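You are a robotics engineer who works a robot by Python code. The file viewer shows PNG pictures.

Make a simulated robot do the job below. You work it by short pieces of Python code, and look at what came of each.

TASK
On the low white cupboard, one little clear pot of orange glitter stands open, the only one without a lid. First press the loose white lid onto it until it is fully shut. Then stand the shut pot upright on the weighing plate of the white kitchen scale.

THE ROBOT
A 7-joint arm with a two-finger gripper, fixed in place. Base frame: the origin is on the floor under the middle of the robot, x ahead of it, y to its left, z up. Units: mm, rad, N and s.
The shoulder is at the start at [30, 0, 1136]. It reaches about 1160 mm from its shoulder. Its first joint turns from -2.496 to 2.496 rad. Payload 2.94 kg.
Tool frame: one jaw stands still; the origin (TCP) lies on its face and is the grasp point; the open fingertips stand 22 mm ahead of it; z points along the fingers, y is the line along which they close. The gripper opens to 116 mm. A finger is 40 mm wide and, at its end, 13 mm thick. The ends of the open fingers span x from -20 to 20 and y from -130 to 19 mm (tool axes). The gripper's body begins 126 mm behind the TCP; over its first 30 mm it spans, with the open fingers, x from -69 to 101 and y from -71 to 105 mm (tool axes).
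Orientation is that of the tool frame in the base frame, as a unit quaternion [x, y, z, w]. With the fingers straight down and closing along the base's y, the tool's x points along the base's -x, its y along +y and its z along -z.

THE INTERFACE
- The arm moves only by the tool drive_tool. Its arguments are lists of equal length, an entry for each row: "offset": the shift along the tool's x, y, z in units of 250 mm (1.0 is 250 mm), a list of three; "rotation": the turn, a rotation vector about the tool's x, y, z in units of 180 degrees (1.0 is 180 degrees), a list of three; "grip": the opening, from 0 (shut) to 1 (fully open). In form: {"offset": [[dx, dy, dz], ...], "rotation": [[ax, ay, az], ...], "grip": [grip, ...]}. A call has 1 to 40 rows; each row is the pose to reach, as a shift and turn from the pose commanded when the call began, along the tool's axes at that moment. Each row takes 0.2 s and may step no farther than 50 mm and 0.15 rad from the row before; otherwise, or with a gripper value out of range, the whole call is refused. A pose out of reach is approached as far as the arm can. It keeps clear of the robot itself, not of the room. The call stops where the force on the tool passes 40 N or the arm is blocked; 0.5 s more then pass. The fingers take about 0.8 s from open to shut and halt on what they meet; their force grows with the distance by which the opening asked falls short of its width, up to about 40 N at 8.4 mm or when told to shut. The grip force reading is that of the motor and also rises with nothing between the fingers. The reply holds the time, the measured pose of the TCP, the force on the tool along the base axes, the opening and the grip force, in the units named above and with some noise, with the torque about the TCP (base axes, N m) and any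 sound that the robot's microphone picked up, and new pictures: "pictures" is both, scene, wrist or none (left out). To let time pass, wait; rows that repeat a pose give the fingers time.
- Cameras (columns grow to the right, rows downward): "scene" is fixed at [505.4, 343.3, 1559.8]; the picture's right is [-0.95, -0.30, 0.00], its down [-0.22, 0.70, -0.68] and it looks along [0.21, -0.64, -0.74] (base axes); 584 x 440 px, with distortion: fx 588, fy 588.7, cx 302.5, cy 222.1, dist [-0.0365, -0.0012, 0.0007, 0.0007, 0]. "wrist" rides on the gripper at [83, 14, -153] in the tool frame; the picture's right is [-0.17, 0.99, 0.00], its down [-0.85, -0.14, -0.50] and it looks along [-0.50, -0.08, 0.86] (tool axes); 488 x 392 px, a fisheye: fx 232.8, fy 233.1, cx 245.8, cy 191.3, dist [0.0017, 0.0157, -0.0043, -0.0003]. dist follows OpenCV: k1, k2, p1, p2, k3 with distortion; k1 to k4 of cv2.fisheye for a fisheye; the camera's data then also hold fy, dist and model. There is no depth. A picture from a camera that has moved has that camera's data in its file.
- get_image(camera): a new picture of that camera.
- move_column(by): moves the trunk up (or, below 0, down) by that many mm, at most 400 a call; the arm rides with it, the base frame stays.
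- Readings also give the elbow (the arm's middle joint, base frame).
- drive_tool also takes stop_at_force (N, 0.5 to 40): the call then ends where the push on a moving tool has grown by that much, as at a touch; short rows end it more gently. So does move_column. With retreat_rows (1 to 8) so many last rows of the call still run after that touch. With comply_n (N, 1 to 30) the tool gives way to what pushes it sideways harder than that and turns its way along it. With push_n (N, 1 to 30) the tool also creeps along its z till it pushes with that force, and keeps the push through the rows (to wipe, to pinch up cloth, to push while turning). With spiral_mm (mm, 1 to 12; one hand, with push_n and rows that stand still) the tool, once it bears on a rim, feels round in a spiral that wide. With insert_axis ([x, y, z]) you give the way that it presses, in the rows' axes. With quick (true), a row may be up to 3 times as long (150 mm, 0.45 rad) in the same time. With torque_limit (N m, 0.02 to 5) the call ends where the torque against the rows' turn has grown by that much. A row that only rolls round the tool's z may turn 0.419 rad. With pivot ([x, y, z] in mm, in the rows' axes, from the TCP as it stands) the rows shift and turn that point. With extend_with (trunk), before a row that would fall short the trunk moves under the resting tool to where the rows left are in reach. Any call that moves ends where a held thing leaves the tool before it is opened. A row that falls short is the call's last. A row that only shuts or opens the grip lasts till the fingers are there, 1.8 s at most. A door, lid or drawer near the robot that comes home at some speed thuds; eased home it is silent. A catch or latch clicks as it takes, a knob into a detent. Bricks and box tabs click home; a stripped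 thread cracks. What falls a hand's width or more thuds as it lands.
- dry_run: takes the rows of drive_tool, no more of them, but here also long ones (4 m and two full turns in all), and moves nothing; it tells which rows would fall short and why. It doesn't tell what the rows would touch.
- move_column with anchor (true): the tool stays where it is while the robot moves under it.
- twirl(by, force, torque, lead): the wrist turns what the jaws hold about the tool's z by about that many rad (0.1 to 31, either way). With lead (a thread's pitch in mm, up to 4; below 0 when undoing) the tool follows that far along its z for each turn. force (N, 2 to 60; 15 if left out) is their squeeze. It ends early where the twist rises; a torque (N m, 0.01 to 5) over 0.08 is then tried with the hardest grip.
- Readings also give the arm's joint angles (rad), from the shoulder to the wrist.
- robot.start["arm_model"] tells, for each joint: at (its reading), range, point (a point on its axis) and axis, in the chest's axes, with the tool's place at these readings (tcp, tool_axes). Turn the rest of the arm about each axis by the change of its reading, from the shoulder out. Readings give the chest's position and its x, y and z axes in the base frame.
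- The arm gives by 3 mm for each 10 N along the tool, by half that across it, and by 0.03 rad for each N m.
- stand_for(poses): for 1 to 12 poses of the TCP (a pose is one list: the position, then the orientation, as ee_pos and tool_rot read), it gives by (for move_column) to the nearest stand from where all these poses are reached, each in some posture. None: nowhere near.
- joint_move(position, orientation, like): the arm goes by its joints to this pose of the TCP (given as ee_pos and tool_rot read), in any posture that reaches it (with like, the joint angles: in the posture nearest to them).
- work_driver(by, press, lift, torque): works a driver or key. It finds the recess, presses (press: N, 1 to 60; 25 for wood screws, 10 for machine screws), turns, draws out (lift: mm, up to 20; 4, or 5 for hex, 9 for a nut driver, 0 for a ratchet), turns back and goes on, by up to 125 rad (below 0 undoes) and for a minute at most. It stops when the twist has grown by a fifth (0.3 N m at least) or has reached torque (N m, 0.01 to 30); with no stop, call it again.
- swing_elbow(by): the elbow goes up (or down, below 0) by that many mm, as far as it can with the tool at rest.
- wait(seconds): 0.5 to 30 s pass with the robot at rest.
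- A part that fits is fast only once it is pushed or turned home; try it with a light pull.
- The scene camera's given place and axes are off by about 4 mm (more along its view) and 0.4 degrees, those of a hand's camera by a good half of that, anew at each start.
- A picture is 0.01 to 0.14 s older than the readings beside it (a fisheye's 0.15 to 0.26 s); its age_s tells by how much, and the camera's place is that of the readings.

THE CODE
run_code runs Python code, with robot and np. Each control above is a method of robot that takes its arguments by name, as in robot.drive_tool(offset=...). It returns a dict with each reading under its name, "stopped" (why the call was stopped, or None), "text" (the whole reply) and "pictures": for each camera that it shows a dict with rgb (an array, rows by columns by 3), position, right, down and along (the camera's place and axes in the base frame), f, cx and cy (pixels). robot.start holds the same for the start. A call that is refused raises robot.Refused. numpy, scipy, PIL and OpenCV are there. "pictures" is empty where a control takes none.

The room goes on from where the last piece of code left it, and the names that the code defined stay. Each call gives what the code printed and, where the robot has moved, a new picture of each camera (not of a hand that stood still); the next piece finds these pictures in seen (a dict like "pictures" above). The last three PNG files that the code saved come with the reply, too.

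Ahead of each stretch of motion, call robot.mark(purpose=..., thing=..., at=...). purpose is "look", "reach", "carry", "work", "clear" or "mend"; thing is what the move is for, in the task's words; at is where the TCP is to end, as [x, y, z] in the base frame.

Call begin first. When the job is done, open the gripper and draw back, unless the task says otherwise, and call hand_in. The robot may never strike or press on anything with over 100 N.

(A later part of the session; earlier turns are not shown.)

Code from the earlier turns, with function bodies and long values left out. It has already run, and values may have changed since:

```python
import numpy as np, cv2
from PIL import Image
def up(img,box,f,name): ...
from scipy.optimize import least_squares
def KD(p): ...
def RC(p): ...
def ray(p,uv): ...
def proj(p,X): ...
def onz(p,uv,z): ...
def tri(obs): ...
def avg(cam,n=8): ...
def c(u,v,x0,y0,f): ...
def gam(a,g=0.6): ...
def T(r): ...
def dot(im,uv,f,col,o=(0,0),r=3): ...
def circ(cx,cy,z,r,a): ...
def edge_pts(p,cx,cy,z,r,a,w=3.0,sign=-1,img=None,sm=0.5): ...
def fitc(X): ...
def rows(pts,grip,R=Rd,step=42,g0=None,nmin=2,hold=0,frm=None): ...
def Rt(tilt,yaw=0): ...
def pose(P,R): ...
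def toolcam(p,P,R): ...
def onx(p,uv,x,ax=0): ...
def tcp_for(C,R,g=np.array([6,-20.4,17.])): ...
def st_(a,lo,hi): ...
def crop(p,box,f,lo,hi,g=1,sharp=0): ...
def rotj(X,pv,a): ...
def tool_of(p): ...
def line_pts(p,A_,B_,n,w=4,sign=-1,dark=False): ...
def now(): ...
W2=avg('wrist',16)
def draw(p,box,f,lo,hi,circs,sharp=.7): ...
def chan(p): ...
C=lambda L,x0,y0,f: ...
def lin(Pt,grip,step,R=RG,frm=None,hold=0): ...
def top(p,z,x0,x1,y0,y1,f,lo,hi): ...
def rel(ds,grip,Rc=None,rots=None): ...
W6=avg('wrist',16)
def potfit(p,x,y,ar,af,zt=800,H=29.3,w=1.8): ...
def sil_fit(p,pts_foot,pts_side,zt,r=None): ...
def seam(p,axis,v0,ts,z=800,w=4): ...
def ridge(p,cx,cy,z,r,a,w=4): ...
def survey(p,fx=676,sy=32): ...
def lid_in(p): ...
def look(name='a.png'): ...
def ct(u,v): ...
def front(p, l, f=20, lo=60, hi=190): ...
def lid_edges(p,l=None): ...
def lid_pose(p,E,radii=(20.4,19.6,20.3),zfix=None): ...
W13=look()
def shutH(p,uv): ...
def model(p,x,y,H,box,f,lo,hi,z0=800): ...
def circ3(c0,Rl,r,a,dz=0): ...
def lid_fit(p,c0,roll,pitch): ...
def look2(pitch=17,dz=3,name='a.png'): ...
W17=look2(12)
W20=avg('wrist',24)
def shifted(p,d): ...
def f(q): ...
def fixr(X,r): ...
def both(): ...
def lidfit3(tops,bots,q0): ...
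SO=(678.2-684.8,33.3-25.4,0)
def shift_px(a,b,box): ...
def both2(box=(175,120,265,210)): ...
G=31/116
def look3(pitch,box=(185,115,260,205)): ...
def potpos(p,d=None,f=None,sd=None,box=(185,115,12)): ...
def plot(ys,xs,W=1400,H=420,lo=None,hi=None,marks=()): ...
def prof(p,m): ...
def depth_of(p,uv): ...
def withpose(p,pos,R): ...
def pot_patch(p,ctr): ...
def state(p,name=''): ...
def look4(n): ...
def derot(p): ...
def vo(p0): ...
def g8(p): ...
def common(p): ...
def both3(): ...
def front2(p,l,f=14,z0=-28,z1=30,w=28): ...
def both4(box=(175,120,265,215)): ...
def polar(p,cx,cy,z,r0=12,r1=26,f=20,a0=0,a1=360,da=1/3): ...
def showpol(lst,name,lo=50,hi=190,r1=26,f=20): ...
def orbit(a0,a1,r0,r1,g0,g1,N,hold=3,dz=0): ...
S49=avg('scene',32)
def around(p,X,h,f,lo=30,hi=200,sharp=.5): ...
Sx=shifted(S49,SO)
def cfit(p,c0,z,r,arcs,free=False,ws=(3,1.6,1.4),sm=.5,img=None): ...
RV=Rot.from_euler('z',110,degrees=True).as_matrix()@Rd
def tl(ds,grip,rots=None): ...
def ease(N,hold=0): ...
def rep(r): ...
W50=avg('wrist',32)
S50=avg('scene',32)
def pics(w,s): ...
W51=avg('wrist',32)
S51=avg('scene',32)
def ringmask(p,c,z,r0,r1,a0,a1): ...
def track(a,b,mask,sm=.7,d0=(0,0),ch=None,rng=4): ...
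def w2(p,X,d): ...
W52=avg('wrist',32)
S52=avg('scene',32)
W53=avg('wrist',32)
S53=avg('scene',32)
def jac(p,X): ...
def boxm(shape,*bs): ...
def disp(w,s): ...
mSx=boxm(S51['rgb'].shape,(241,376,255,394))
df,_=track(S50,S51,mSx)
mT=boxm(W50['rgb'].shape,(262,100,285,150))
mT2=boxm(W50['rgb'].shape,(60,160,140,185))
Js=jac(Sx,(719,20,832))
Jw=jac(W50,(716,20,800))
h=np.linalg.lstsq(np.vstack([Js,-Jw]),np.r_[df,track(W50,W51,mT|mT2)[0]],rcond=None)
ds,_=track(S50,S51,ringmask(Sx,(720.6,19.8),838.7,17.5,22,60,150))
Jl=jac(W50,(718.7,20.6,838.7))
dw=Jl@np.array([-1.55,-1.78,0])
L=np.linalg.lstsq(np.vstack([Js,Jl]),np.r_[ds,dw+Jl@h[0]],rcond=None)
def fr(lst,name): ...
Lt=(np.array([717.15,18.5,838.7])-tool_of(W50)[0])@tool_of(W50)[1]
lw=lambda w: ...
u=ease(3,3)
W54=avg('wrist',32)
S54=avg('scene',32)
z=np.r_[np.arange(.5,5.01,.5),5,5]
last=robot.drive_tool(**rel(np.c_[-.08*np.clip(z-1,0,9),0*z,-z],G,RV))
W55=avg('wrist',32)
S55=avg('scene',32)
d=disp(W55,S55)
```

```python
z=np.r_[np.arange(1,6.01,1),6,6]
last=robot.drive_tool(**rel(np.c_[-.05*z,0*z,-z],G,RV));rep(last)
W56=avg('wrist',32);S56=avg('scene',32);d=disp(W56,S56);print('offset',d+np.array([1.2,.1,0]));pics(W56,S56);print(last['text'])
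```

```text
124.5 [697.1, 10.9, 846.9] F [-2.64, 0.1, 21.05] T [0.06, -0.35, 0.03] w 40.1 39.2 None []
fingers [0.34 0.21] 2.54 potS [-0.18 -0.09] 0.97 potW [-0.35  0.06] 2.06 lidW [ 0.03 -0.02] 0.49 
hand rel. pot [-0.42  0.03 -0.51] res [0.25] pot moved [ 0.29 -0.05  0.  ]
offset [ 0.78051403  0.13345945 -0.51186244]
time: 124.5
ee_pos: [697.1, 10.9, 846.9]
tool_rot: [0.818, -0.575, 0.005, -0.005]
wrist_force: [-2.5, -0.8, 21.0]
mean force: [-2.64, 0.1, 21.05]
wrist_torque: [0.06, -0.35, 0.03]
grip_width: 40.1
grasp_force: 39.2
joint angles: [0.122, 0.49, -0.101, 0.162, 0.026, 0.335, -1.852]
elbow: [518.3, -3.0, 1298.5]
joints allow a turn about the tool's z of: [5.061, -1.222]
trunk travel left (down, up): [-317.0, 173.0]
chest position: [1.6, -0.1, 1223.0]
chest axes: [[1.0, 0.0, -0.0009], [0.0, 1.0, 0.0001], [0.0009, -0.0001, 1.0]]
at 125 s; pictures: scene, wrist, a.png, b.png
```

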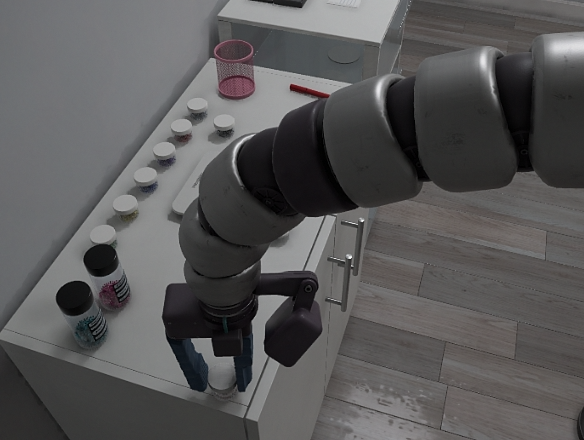

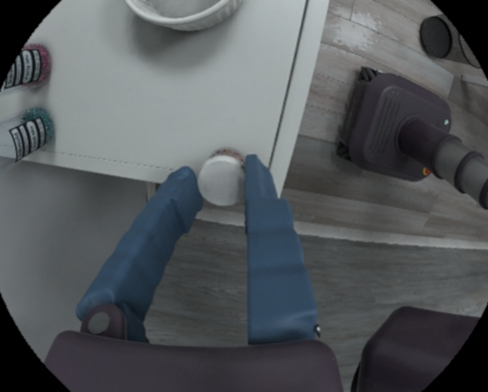

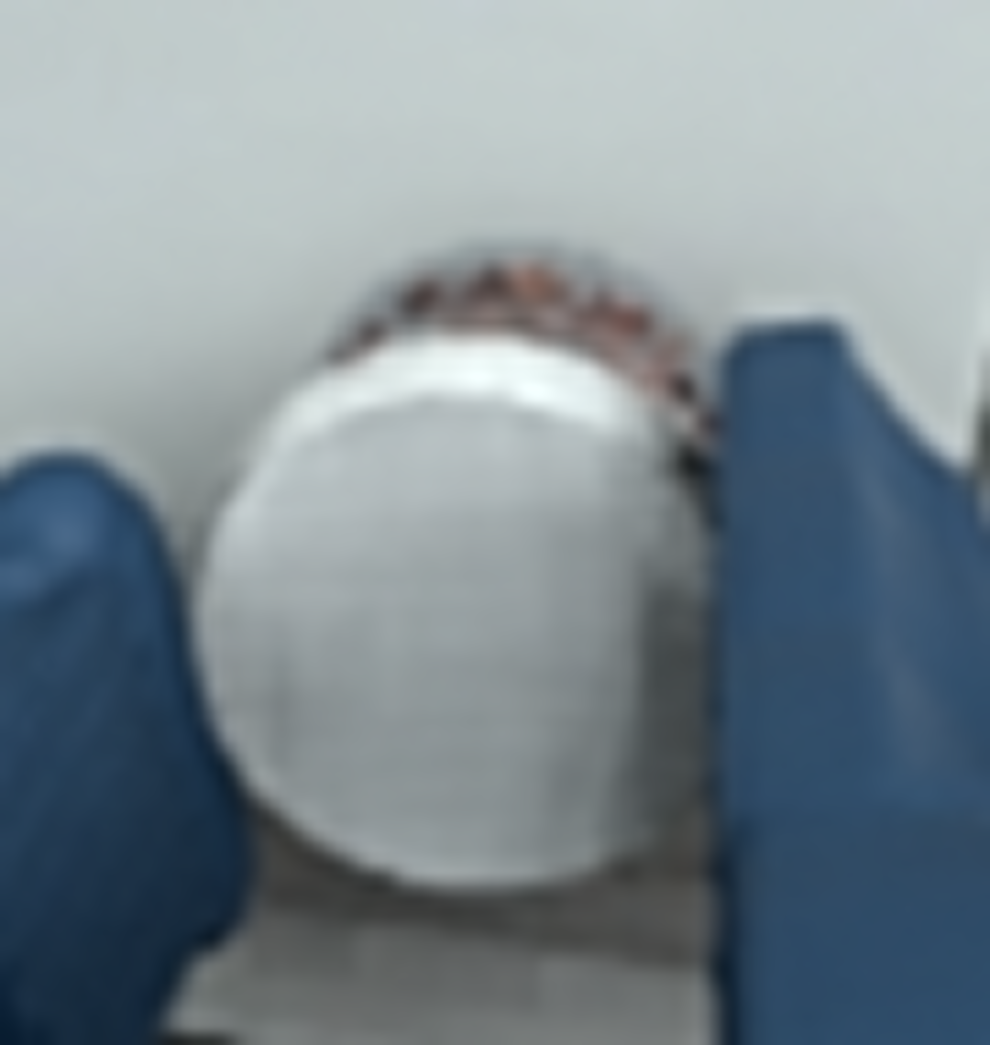

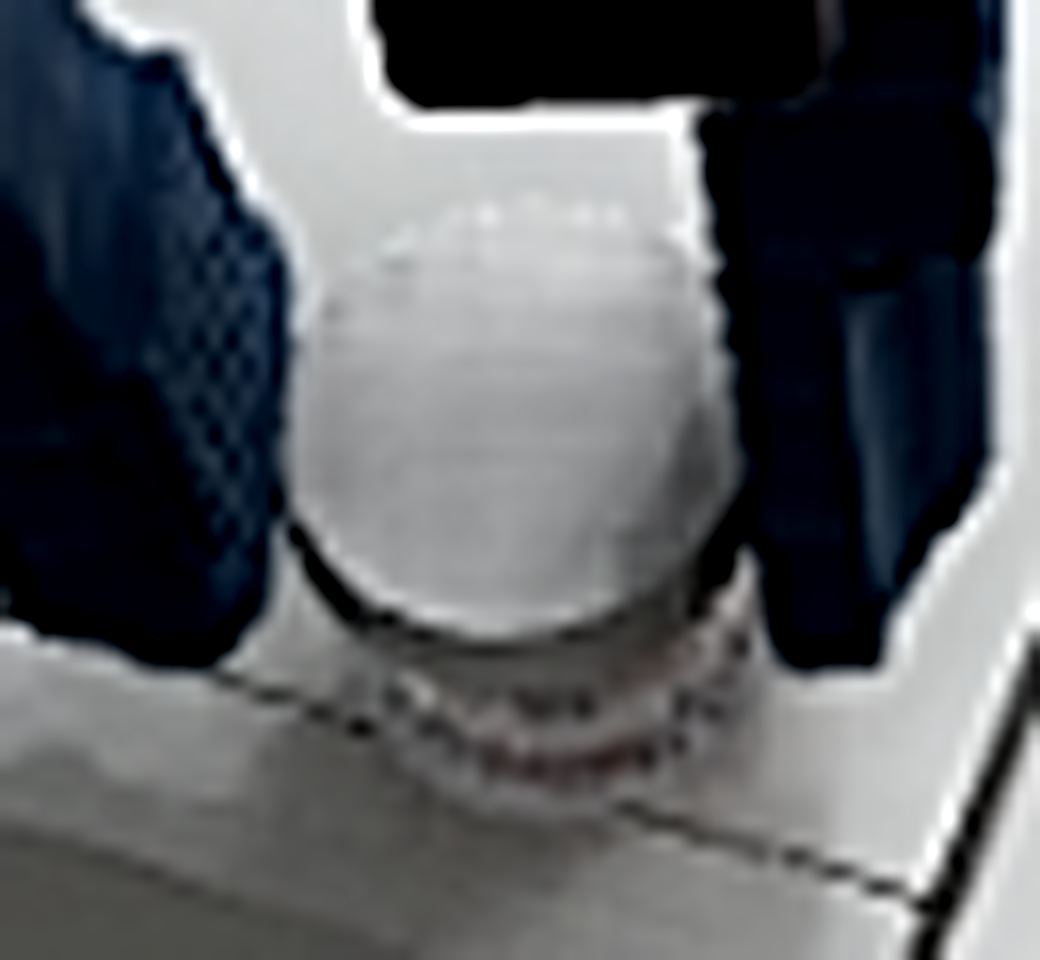

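```python
PV=[0,-18.8,17.5]
z=np.r_[np.linspace(1,6.5,7),6.5,6.5,6.5]
last=robot.drive_tool(pivot=PV,**rel(np.c_[-.2*z,0*z,-z],G,RV,np.c_[-.003*z/6.5,.018*z/6.5,0*z]));rep(last)
W57=avg('wrist',32);S57=avg('scene',32);d=disp(W57,S57);print('offset',d+np.array([1.2,.1,0]),tool_of(W57)[1][:,2]);pics(W57,S57);print(last['text'])
```

```text
126.6 [697.5, 10.9, 846.5] F [1.3, 0.1, 34.44] T [0.16, -0.56, -0.01] w 40.1 38.6 None []
fingers [0.14 0.3 ] 2.22 potS [-0.18 -0.16] 0.94 potW [-0.18  0.09] 2.0 lidW [0.15 0.23] 1.34 
hand rel. pot [-0.23  0.16 -0.84] res [0.18] pot moved [ 0.33 -0.14  0.  ]
offset [ 0.96989207  0.26463931 -0.83513485] [ 0.00509904  0.00508746 -0.99997406]
time: 126.6
ee_pos: [697.5, 10.9, 846.5]
tool_rot: [0.818, -0.576, 0.0, -0.003]
wrist_force: [1.9, -0.7, 33.6]
mean force: [1.3, 0.1, 34.44]
wrist_torque: [0.16, -0.56, -0.01]
grip_width: 40.1
grasp_force: 38.6
joint angles: [0.124, 0.496, -0.101, 0.154, 0.024, 0.344, -1.852]
elbow: [517.7, -2.8, 1295.0]
joints allow a turn about the tool's z of: [5.061, -1.222]
trunk travel left (down, up): [-317.0, 173.0]
chest position: [0.3, 0.2, 1223.5]
chest axes: [[1.0, 0.0, -0.0002], [0.0, 1.0, 0.0001], [0.0002, -0.0001, 1.0]]
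at 127 s; pictures: scene, wrist, a.png, b.png
```

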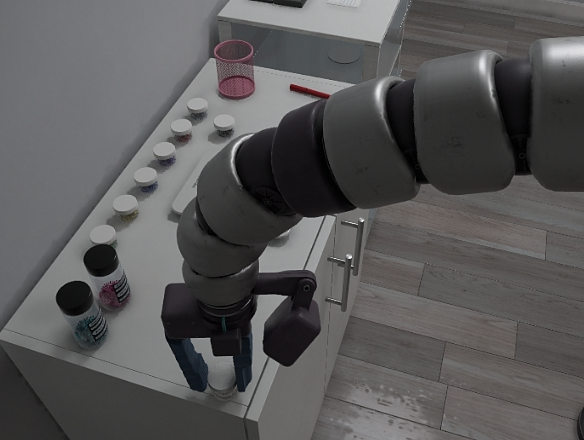

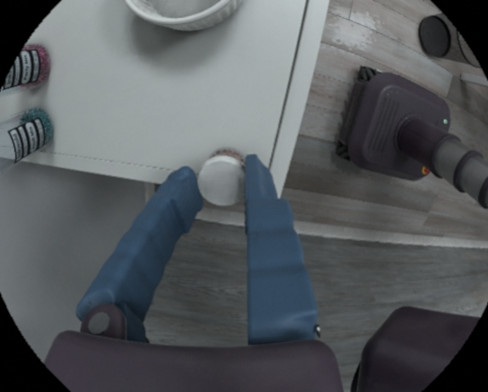

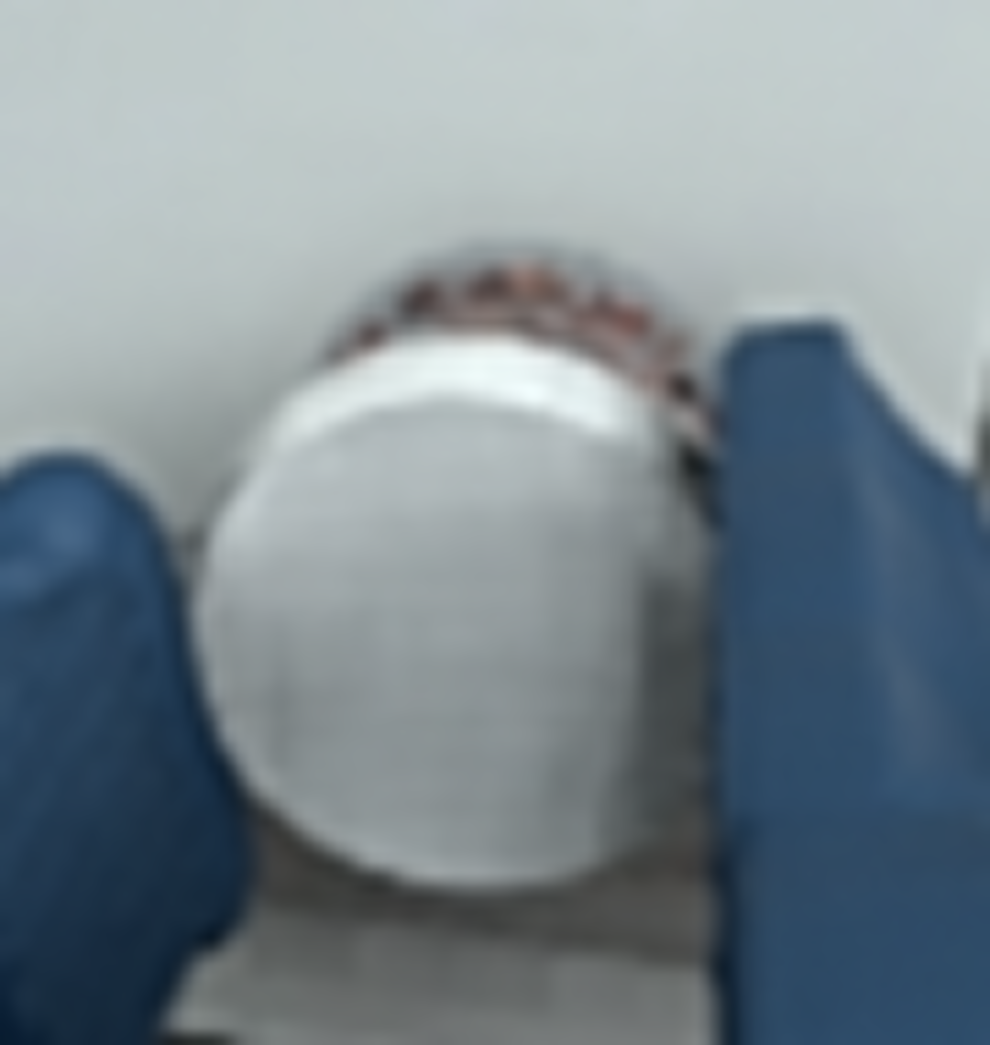

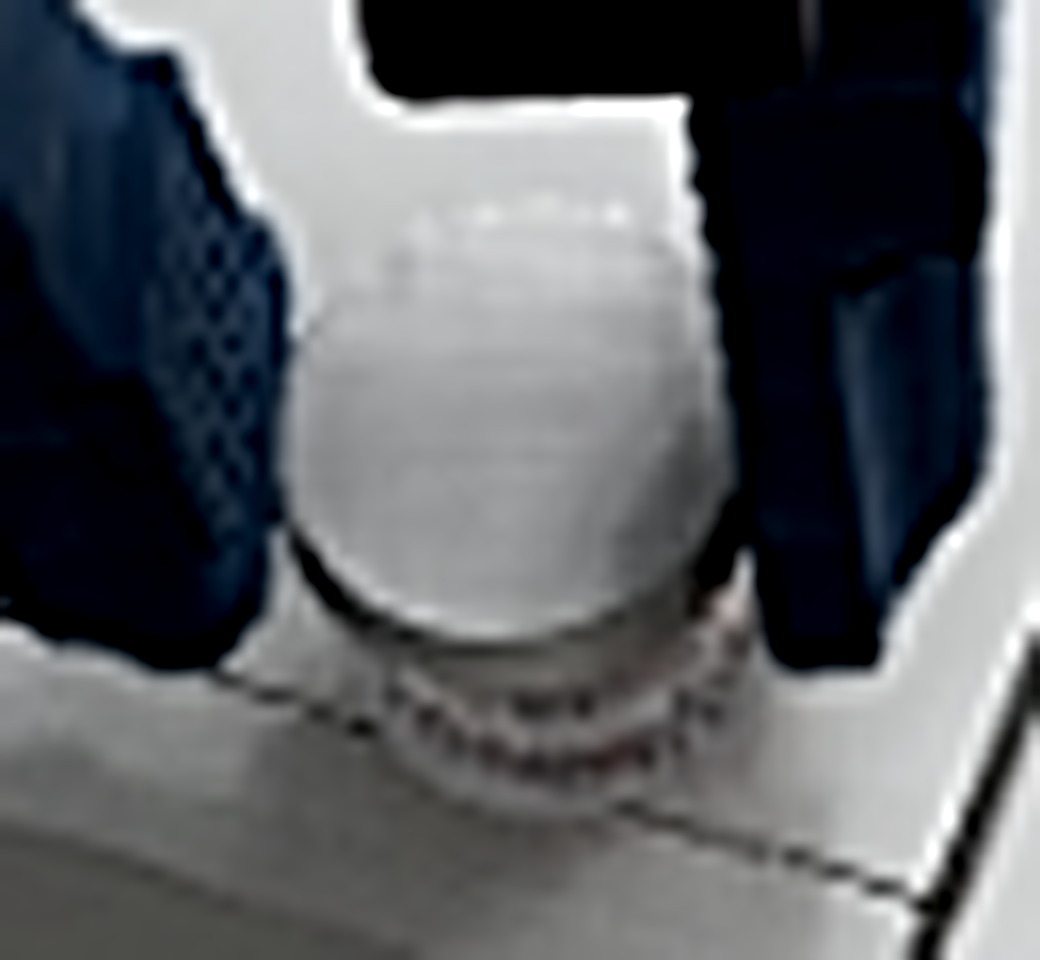

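```python
ims=[]
for i in range(0,48):
    w=globals()['W%d'%i]
    if 'f32' not in w: w['f32']=w['rgb'].astype(np.float32)
    X=(753,19,820) if i<22 else (735,19,820)
    try:
        im=around(w,X,36,2.5,20,200,.3); im=cv2.resize(im,(180,180))
    except Exception as e: im=np.zeros((180,180,3),np.uint8)
    cv2.putText(im,str(i),(3,15),0,.5,(255,0,0),2);ims.append(im)
Image.fromarray(np.vstack([np.hstack(ims[k:k+8]) for k in range(0,48,8)])).save('a.png')
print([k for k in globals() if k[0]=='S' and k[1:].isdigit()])
Image.fromarray(crop(S52,(105,90,245,230),8,20,170,1,.5)).save('b.png')
```

```text
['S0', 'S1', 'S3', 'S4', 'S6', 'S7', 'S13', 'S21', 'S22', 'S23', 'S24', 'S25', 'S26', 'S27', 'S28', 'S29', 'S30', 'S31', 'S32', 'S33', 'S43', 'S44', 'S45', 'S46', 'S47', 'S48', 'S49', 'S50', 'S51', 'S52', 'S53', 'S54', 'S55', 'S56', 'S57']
at 127 s; pictures: a.png, b.png
```

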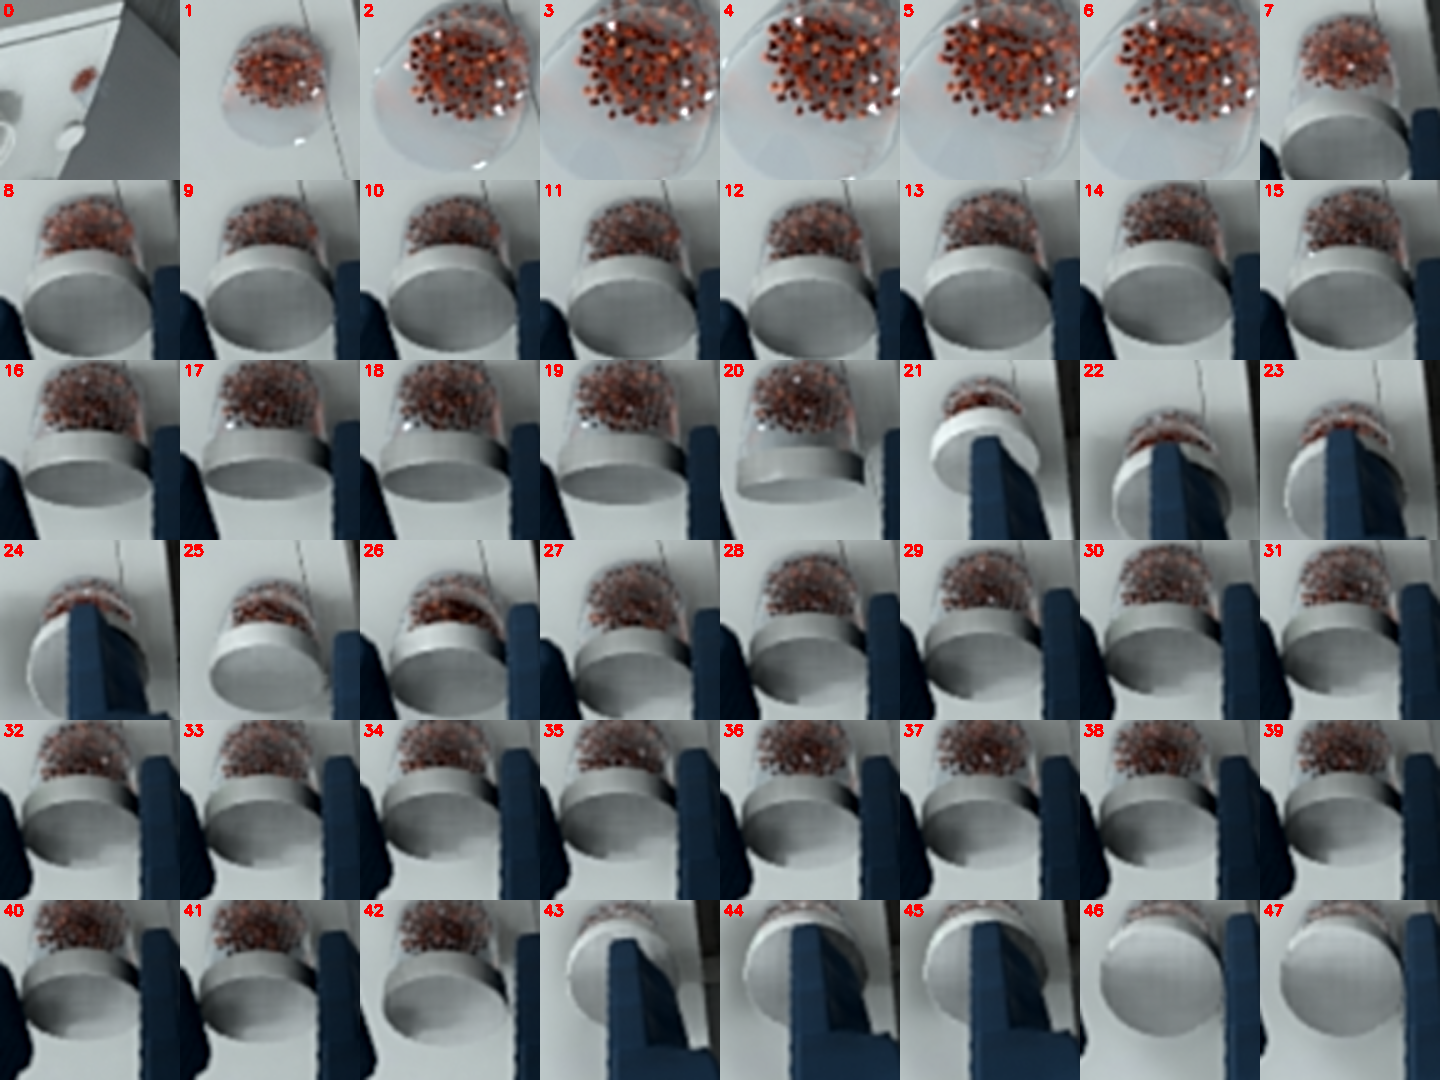

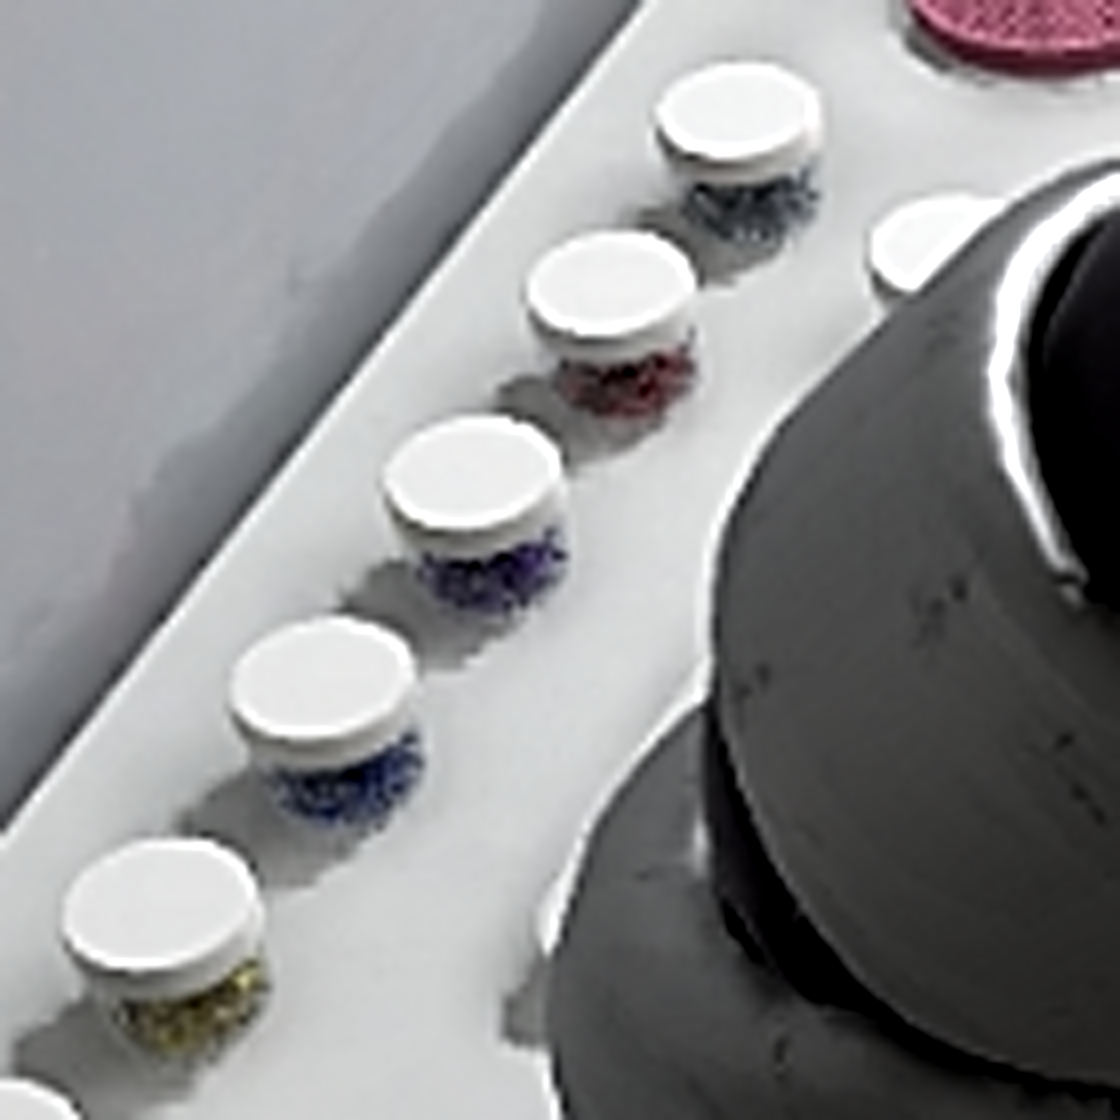

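```python
Image.fromarray(np.hstack([around(W2,(753,19,820),48,7,110,200,.8),around(W6,(753,19,820),67,5,110,200,.8)[:672,:672] if False else cv2.resize(around(W6,(753,19,820),67,5,110,200,.8),(672,672))])).save('a.png')
Sx=shifted(S49,SO)
def over(p,im,x0,y0,f,c,zr,col=(255,0,0),n=48):
    A=np.linspace(0,2*np.pi,n,endpoint=False)
    for z,r in zr:
        for u,v in proj(p,np.c_[c[0]+r*np.cos(A),c[1]+r*np.sin(A),0*A+z]):
            cv2.circle(im,(int((u-x0+.5)*f),int((v-y0+.5)*f)),1,col,-1)
o=[]
for H in (831.5,838.5):
    uv=np.array([105+160/8-.5,90+905/8-.5]);X=onz(Sx,uv,H)
    im=crop(S49,(105,188,147,230),16,20,170,1,.5);over(Sx,im,105,188,16,X,[(H,20.3),(H-8.7,20.6),(800.5,18.6)]);o.append(im)
Image.fromarray(np.hstack(o)).save('b.png')
Image.fromarray(np.hstack([around(w,(753,19,825),40,6,30,200,.5) for w in (W13,W17,W20)])).save('c.png')
```

```text
at 127 s; pictures: a.png, b.png, c.png
```

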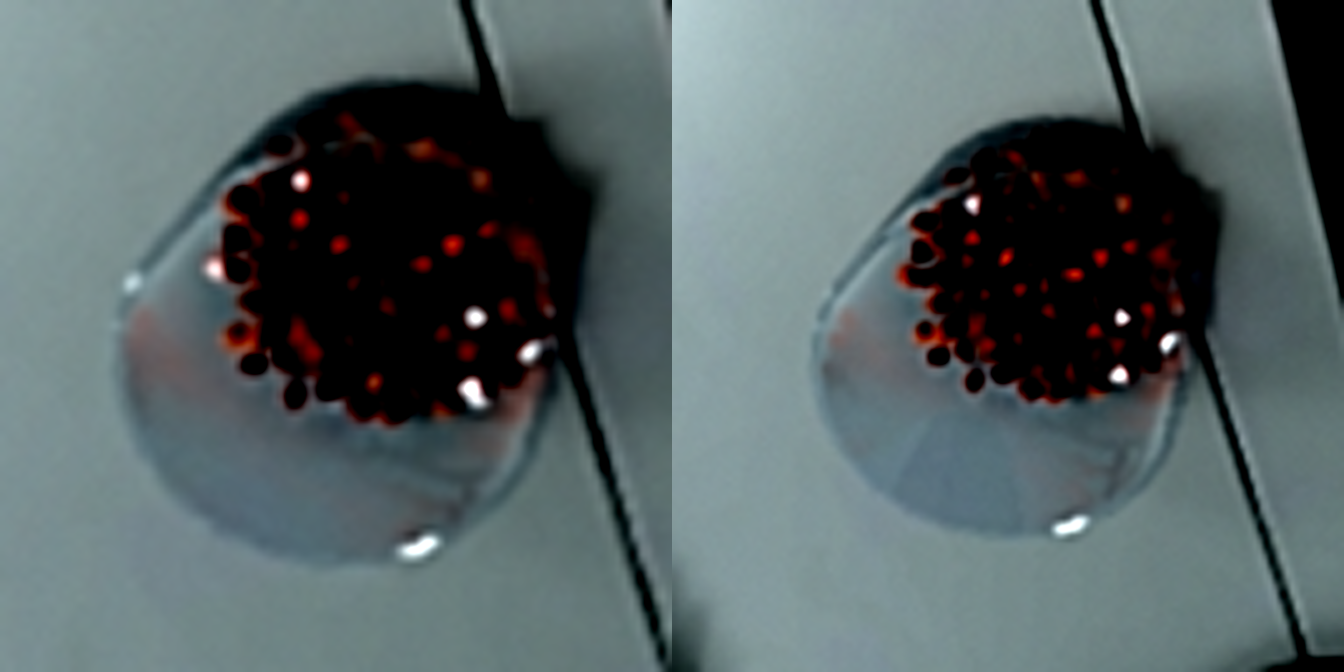

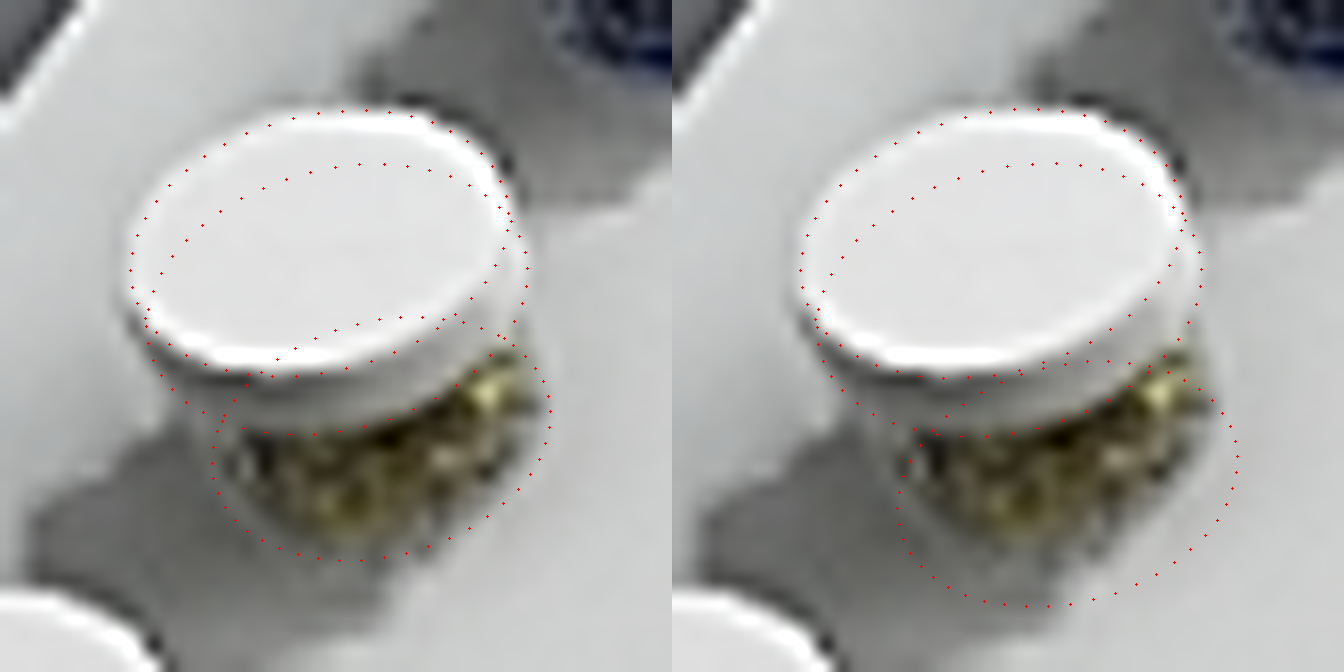

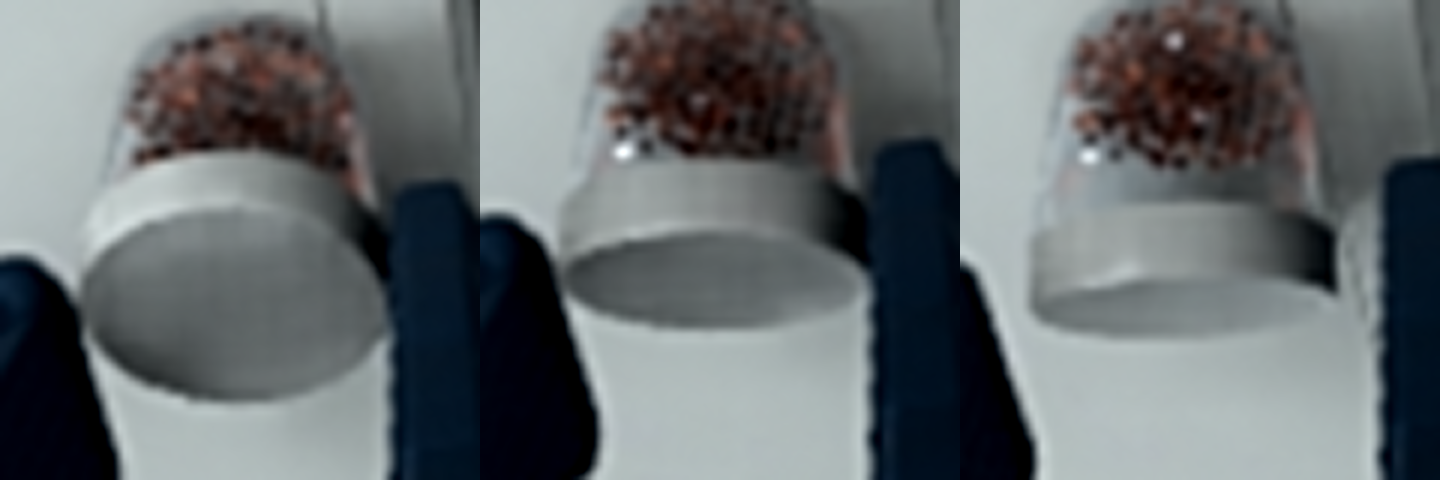

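```python
def cop(r):
    F=np.array(r.get('mean force',r['wrist_force']));Tq=np.array(r['wrist_torque'])*1000;z=-18
    return (np.array([(z*F[0]-Tq[1])/F[2],(Tq[0]+z*F[1])/F[2]])-np.array([17.7,6.4])).round(1)
def chk(n=24):
    w=avg('wrist',n);s=avg('scene',n);d=disp(w,s);print('CoP',cop(last),'z axis',tool_of(w)[1][:,2].round(3));pics(w,s);return w,s
ax=RV[:,0]   # rock about the tool's x, across the jaws
a=ease(3,2)*.04
last=robot.drive_tool(pivot=PV,**rel(np.c_[0*a,0*a,1.0*a/.04],G,RV,a[:,None]*ax));rep(last);W58,S58=chk()
```

```text
127.5 [696.6, 10.1, 847.5] F [-1.1, -0.2, 5.8] T [0.05, -0.07, 0.0] w 31.1 3.2 stopped in row 2: the force on the tool passed its limit at 49 N (the readings are from after the stop); the commanded pose is now the measured one []
fingers [ 2.02 -2.43] 20.94 potS [ 1.98 -1.5 ] 3.44 potW [ 1.27 -0.04] 2.44 lidW [-1.6   5.16] 7.6 
hand rel. pot [ 0.82 -0.44  1.46] res [0.65] pot moved [-1.75 -2.9   0.  ]
CoP [-2.2  2.8] z axis [ 0.006  0.012 -1.   ]
at 128 s; hardest force stop 49 N; pictures: scene, wrist, a.png, b.png
```

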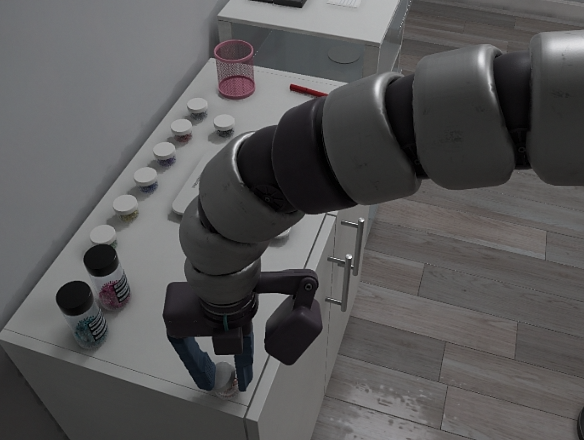

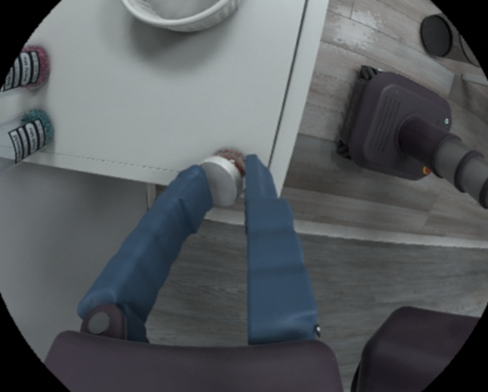

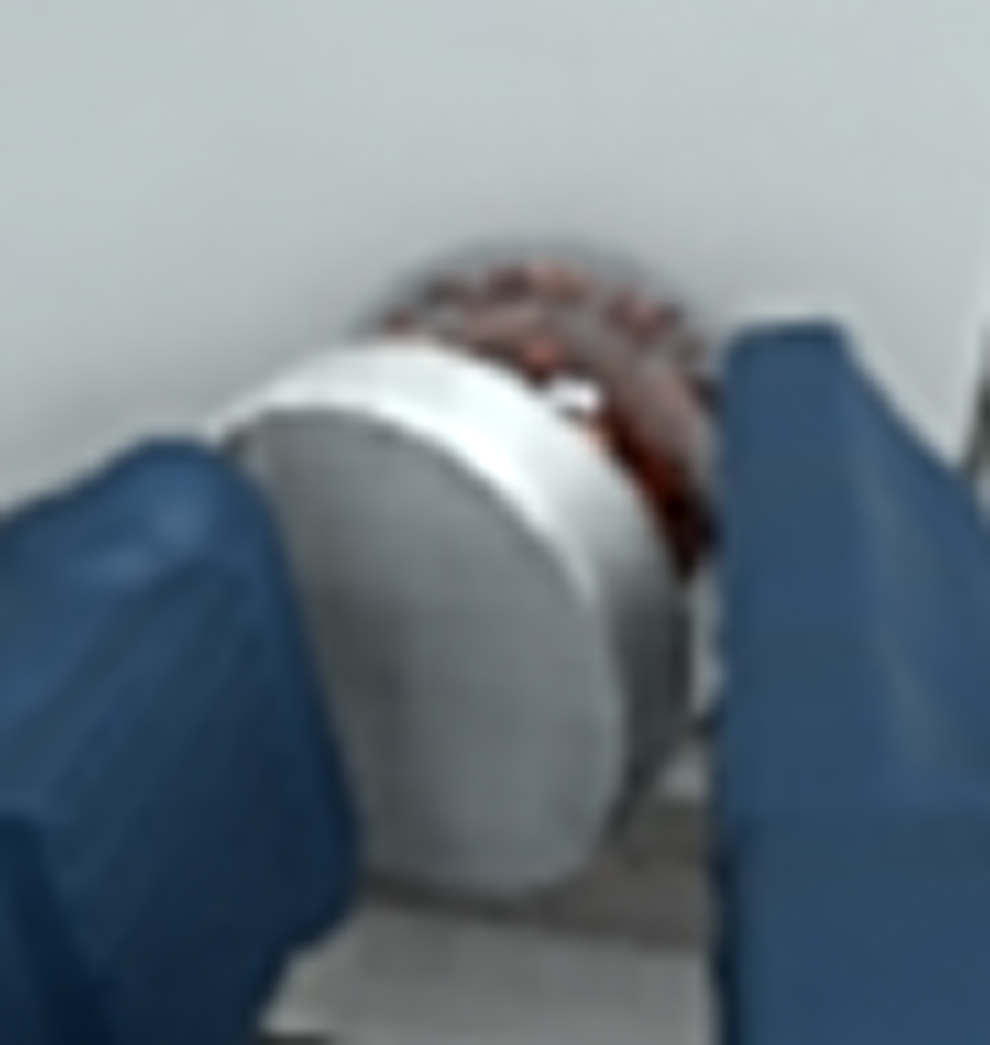

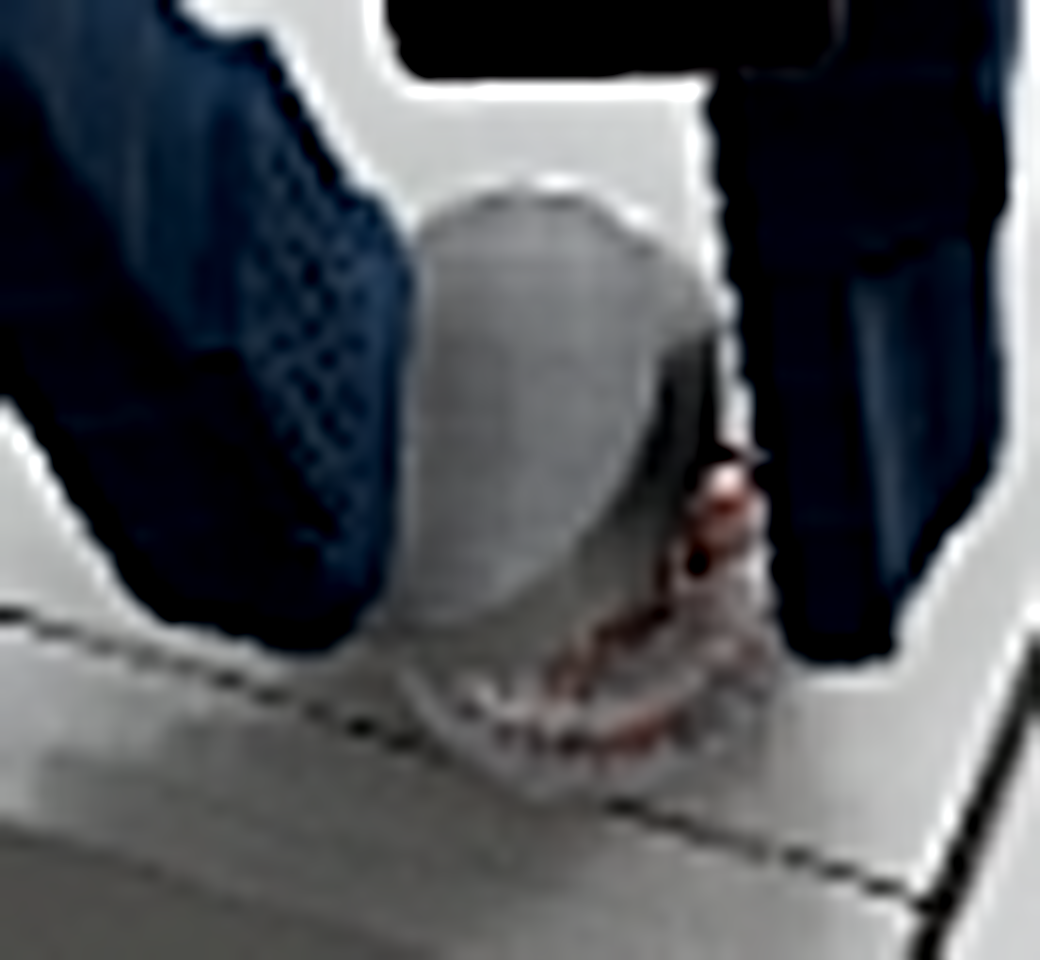

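```python
print(last['text'])
def cyl_pts(c,n,r,h,N=60):
    n=np.array(n,float);n/=np.linalg.norm(n);a=np.cross(n,[0,1,0]);a/=np.linalg.norm(a);b=np.cross(n,a);A=np.linspace(0,2*np.pi,N,endpoint=False)
    return np.array(c)-h*n+r*(np.cos(A)[:,None]*a+np.sin(A)[:,None]*b)
def cc(L,x0,y0,f): return np.array([((u+.0)/f+x0-.5,(v+.0)/f+y0-.5) for u,v in L])
wt=cc([(228,440),(270,413),(330,405),(400,420),(470,457),(530,512),(575,580),(608,660),(620,740),(610,820),(570,872),(500,897),(420,888),(370,868)],180,125,11)
wb=cc([(290,365),(340,346),(400,341),(470,358),(540,398),(600,452),(650,520),(682,590),(692,660)],180,125,11)
st=cc([(420,235),(470,203),(530,192),(590,205),(640,250),(662,330),(645,430),(600,515),(540,580),(470,620),(410,628)],190,350,16)
sb=cc([(720,330),(715,440),(675,535),(620,605),(550,660),(480,680)],190,350,16)
def alignW(w):
    fx=np.median(seam(w,0,677,np.arange(-60,-15,6),w=6));sy=np.median(seam(w,1,33,np.arange(775,860,5)));print('seams',fx,sy)
    return shifted(w,(678.2-fx,33.3-sy,0))
Wa=alignW(W58);Sa=shifted(S58,SO)
def lidpose(obs,q0):
    def f(q):
        n=np.array([q[3],q[4],1]);n/=np.linalg.norm(n);o=[]
        for p,uv,h,r in obs:
            U=proj(p,cyl_pts(q[:3],n,r,h,720));o.append(np.min(np.linalg.norm(uv[:,None]-U[None],axis=2),1))
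        return np.concatenate(o)
    r=least_squares(f,q0,diff_step=1e-4,x_scale=[1,1,1,.05,.05]);n=np.array([r.x[3],r.x[4],1]);n/=np.linalg.norm(n);return r.x[:3],n,np.sqrt(np.mean(r.fun**2))
c_,n_,e=lidpose([(Wa,wt,0,20.1),(Wa,wb,8.7,20.6),(Sa,st,0,20.1),(Sa,sb,8.7,20.6)],[724,20,838,.5,.2])
print(c_.round(1),n_.round(3),np.degrees(np.arccos(n_[2])),np.degrees(np.arctan2(n_[1],n_[0])),e,'bottom centre',(c_-8.7*n_).round(1))
pot=cfit(Wa,(717,16),800.5,18.6,[(225,310,1)],False,ws=(3,1.5,1.2));print(pot,tool_of(Wa)[0])
def dots(p,im,x0,y0,f,X,col):
    for u,v in proj(p,X): cv2.circle(im,(int((u-x0+.5)*f),int((v-y0+.5)*f)),2,col,-1)
def ov(w,s,c_,n_,pot):
    for p,box,f,nm,lo,hi in ((w,(180,125,270,220),11,'a.png',20,200),(s,(190,350,255,410),16,'b.png',25,160)):
        im=crop(p,box,f,lo,hi,1,.5)
        dots(p,im,box[0],box[1],f,cyl_pts(c_,n_,20.1,0),(255,0,0));dots(p,im,box[0],box[1],f,cyl_pts(c_,n_,20.6,8.7),(255,255,0))
        dots(p,im,box[0],box[1],f,cyl_pts([pot[0],pot[1],800.5],[0,0,1],18.6,0),(0,255,0));dots(p,im,box[0],box[1],f,cyl_pts([pot[0],pot[1],830],[0,0,1],19,0),(0,255,255))
        Image.fromarray(im).save(nm)
ov(Wa,Sa,c_,n_,pot)
```

```text
time: 127.5
ee_pos: [696.6, 10.1, 847.5]
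tool_rot: [0.817, -0.576, 0.0, -0.006]
wrist_force: [-1.1, -0.2, 5.8]
wrist_torque: [0.05, -0.07, 0.0]
grip_width: 31.1
grasp_force: 3.2
joint angles: [0.131, 0.489, -0.103, 0.164, 0.037, 0.335, -1.861]
elbow: [518.6, -5.5, 1297.7]
joints allow a turn about the tool's z of: [5.061, -1.222]
trunk travel left (down, up): [-317.0, 173.0]
chest position: [2.5, 0.9, 1222.2]
chest axes: [[1.0, 0.0, -0.002], [0.0, 1.0, 0.0001], [0.002, -0.0001, 1.0]]
stops so far: 1, the hardest at 49 N
stopped in row 2: the force on the tool passed its limit at 49 N (the readings are from after the stop); the commanded pose is now the measured one
seams 676.6 33.7
[723.5  19.9 837.7] [0.46  0.128 0.879] 28.528355309132024 15.56355227280394 0.37609190544831334 bottom centre [719.5  18.8 830. ]
[716.5   18.79  18.6    0.42] [699.86021263  12.15424738 846.30351507]
at 128 s; pictures: a.png, b.png
```

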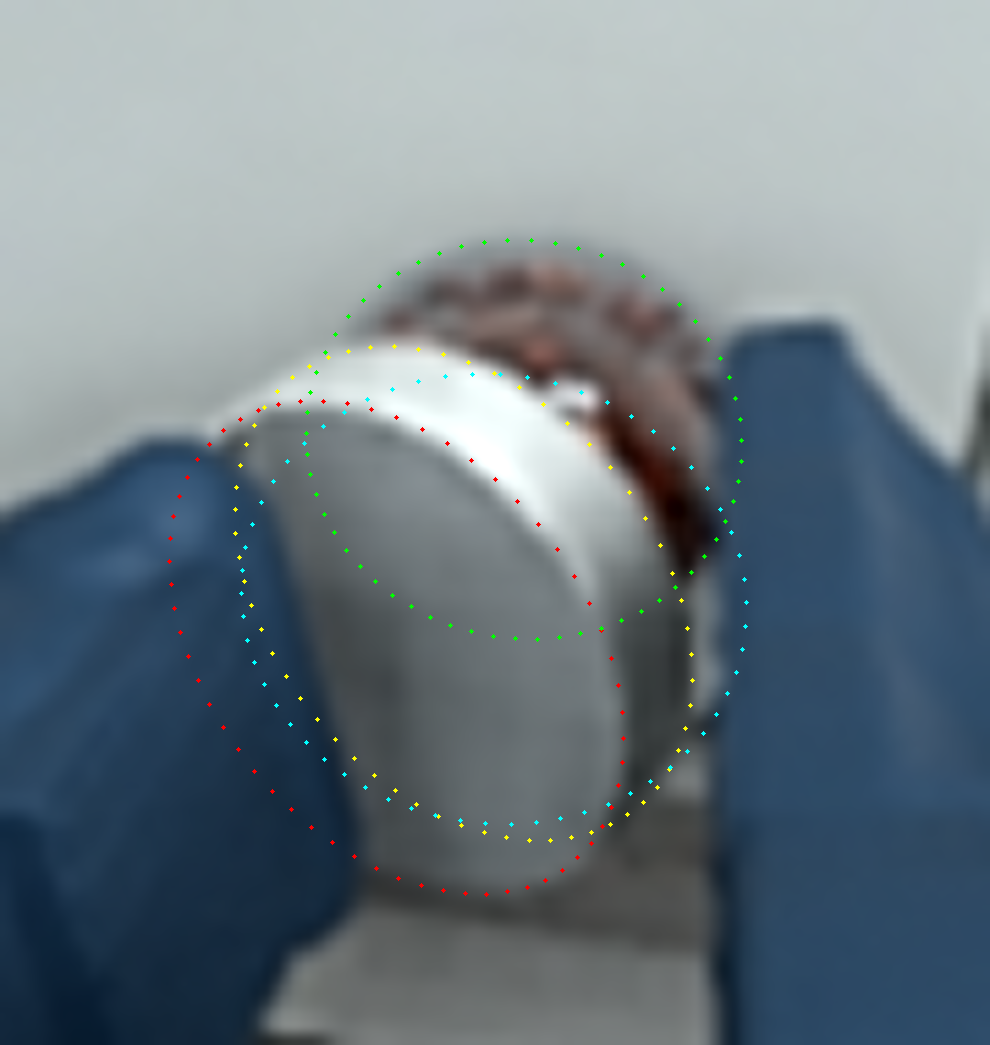

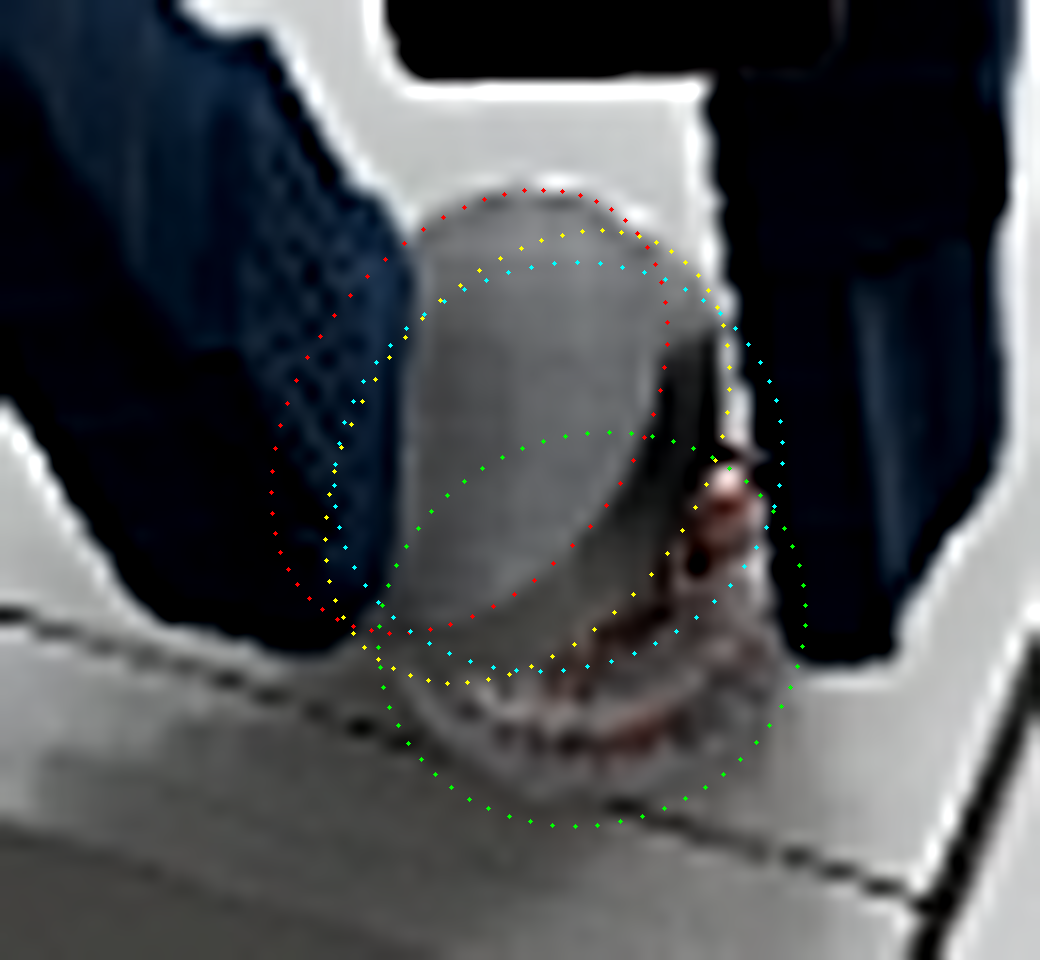

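```python
robot.mark(purpose='mend',thing='white lid',at=[695,10,857])
ds=[(0,.3,-1),(0,.6,-2),(0,.9,-3),(0,1.2,-4.2),(0,1.5,-6),(0,1.8,-8),(0,2,-9.5),(0,2,-10),(0,2,-10),(0,2,-10)]
last=robot.drive_tool(**tl(ds,np.array([31,31,31,31,31,38,48,56,56,56])/116));rep(last)
W59=avg('wrist',32);S59=avg('scene',32);pics(W59,S59)
```

```text
129.7 [695.6, 10.4, 854.8] F [0.05, 0.12, 0.16] T [-0.01, -0.03, 0.02] w 56.6 0.1 None []
at 130 s; pictures: scene, wrist, a.png, b.png
```

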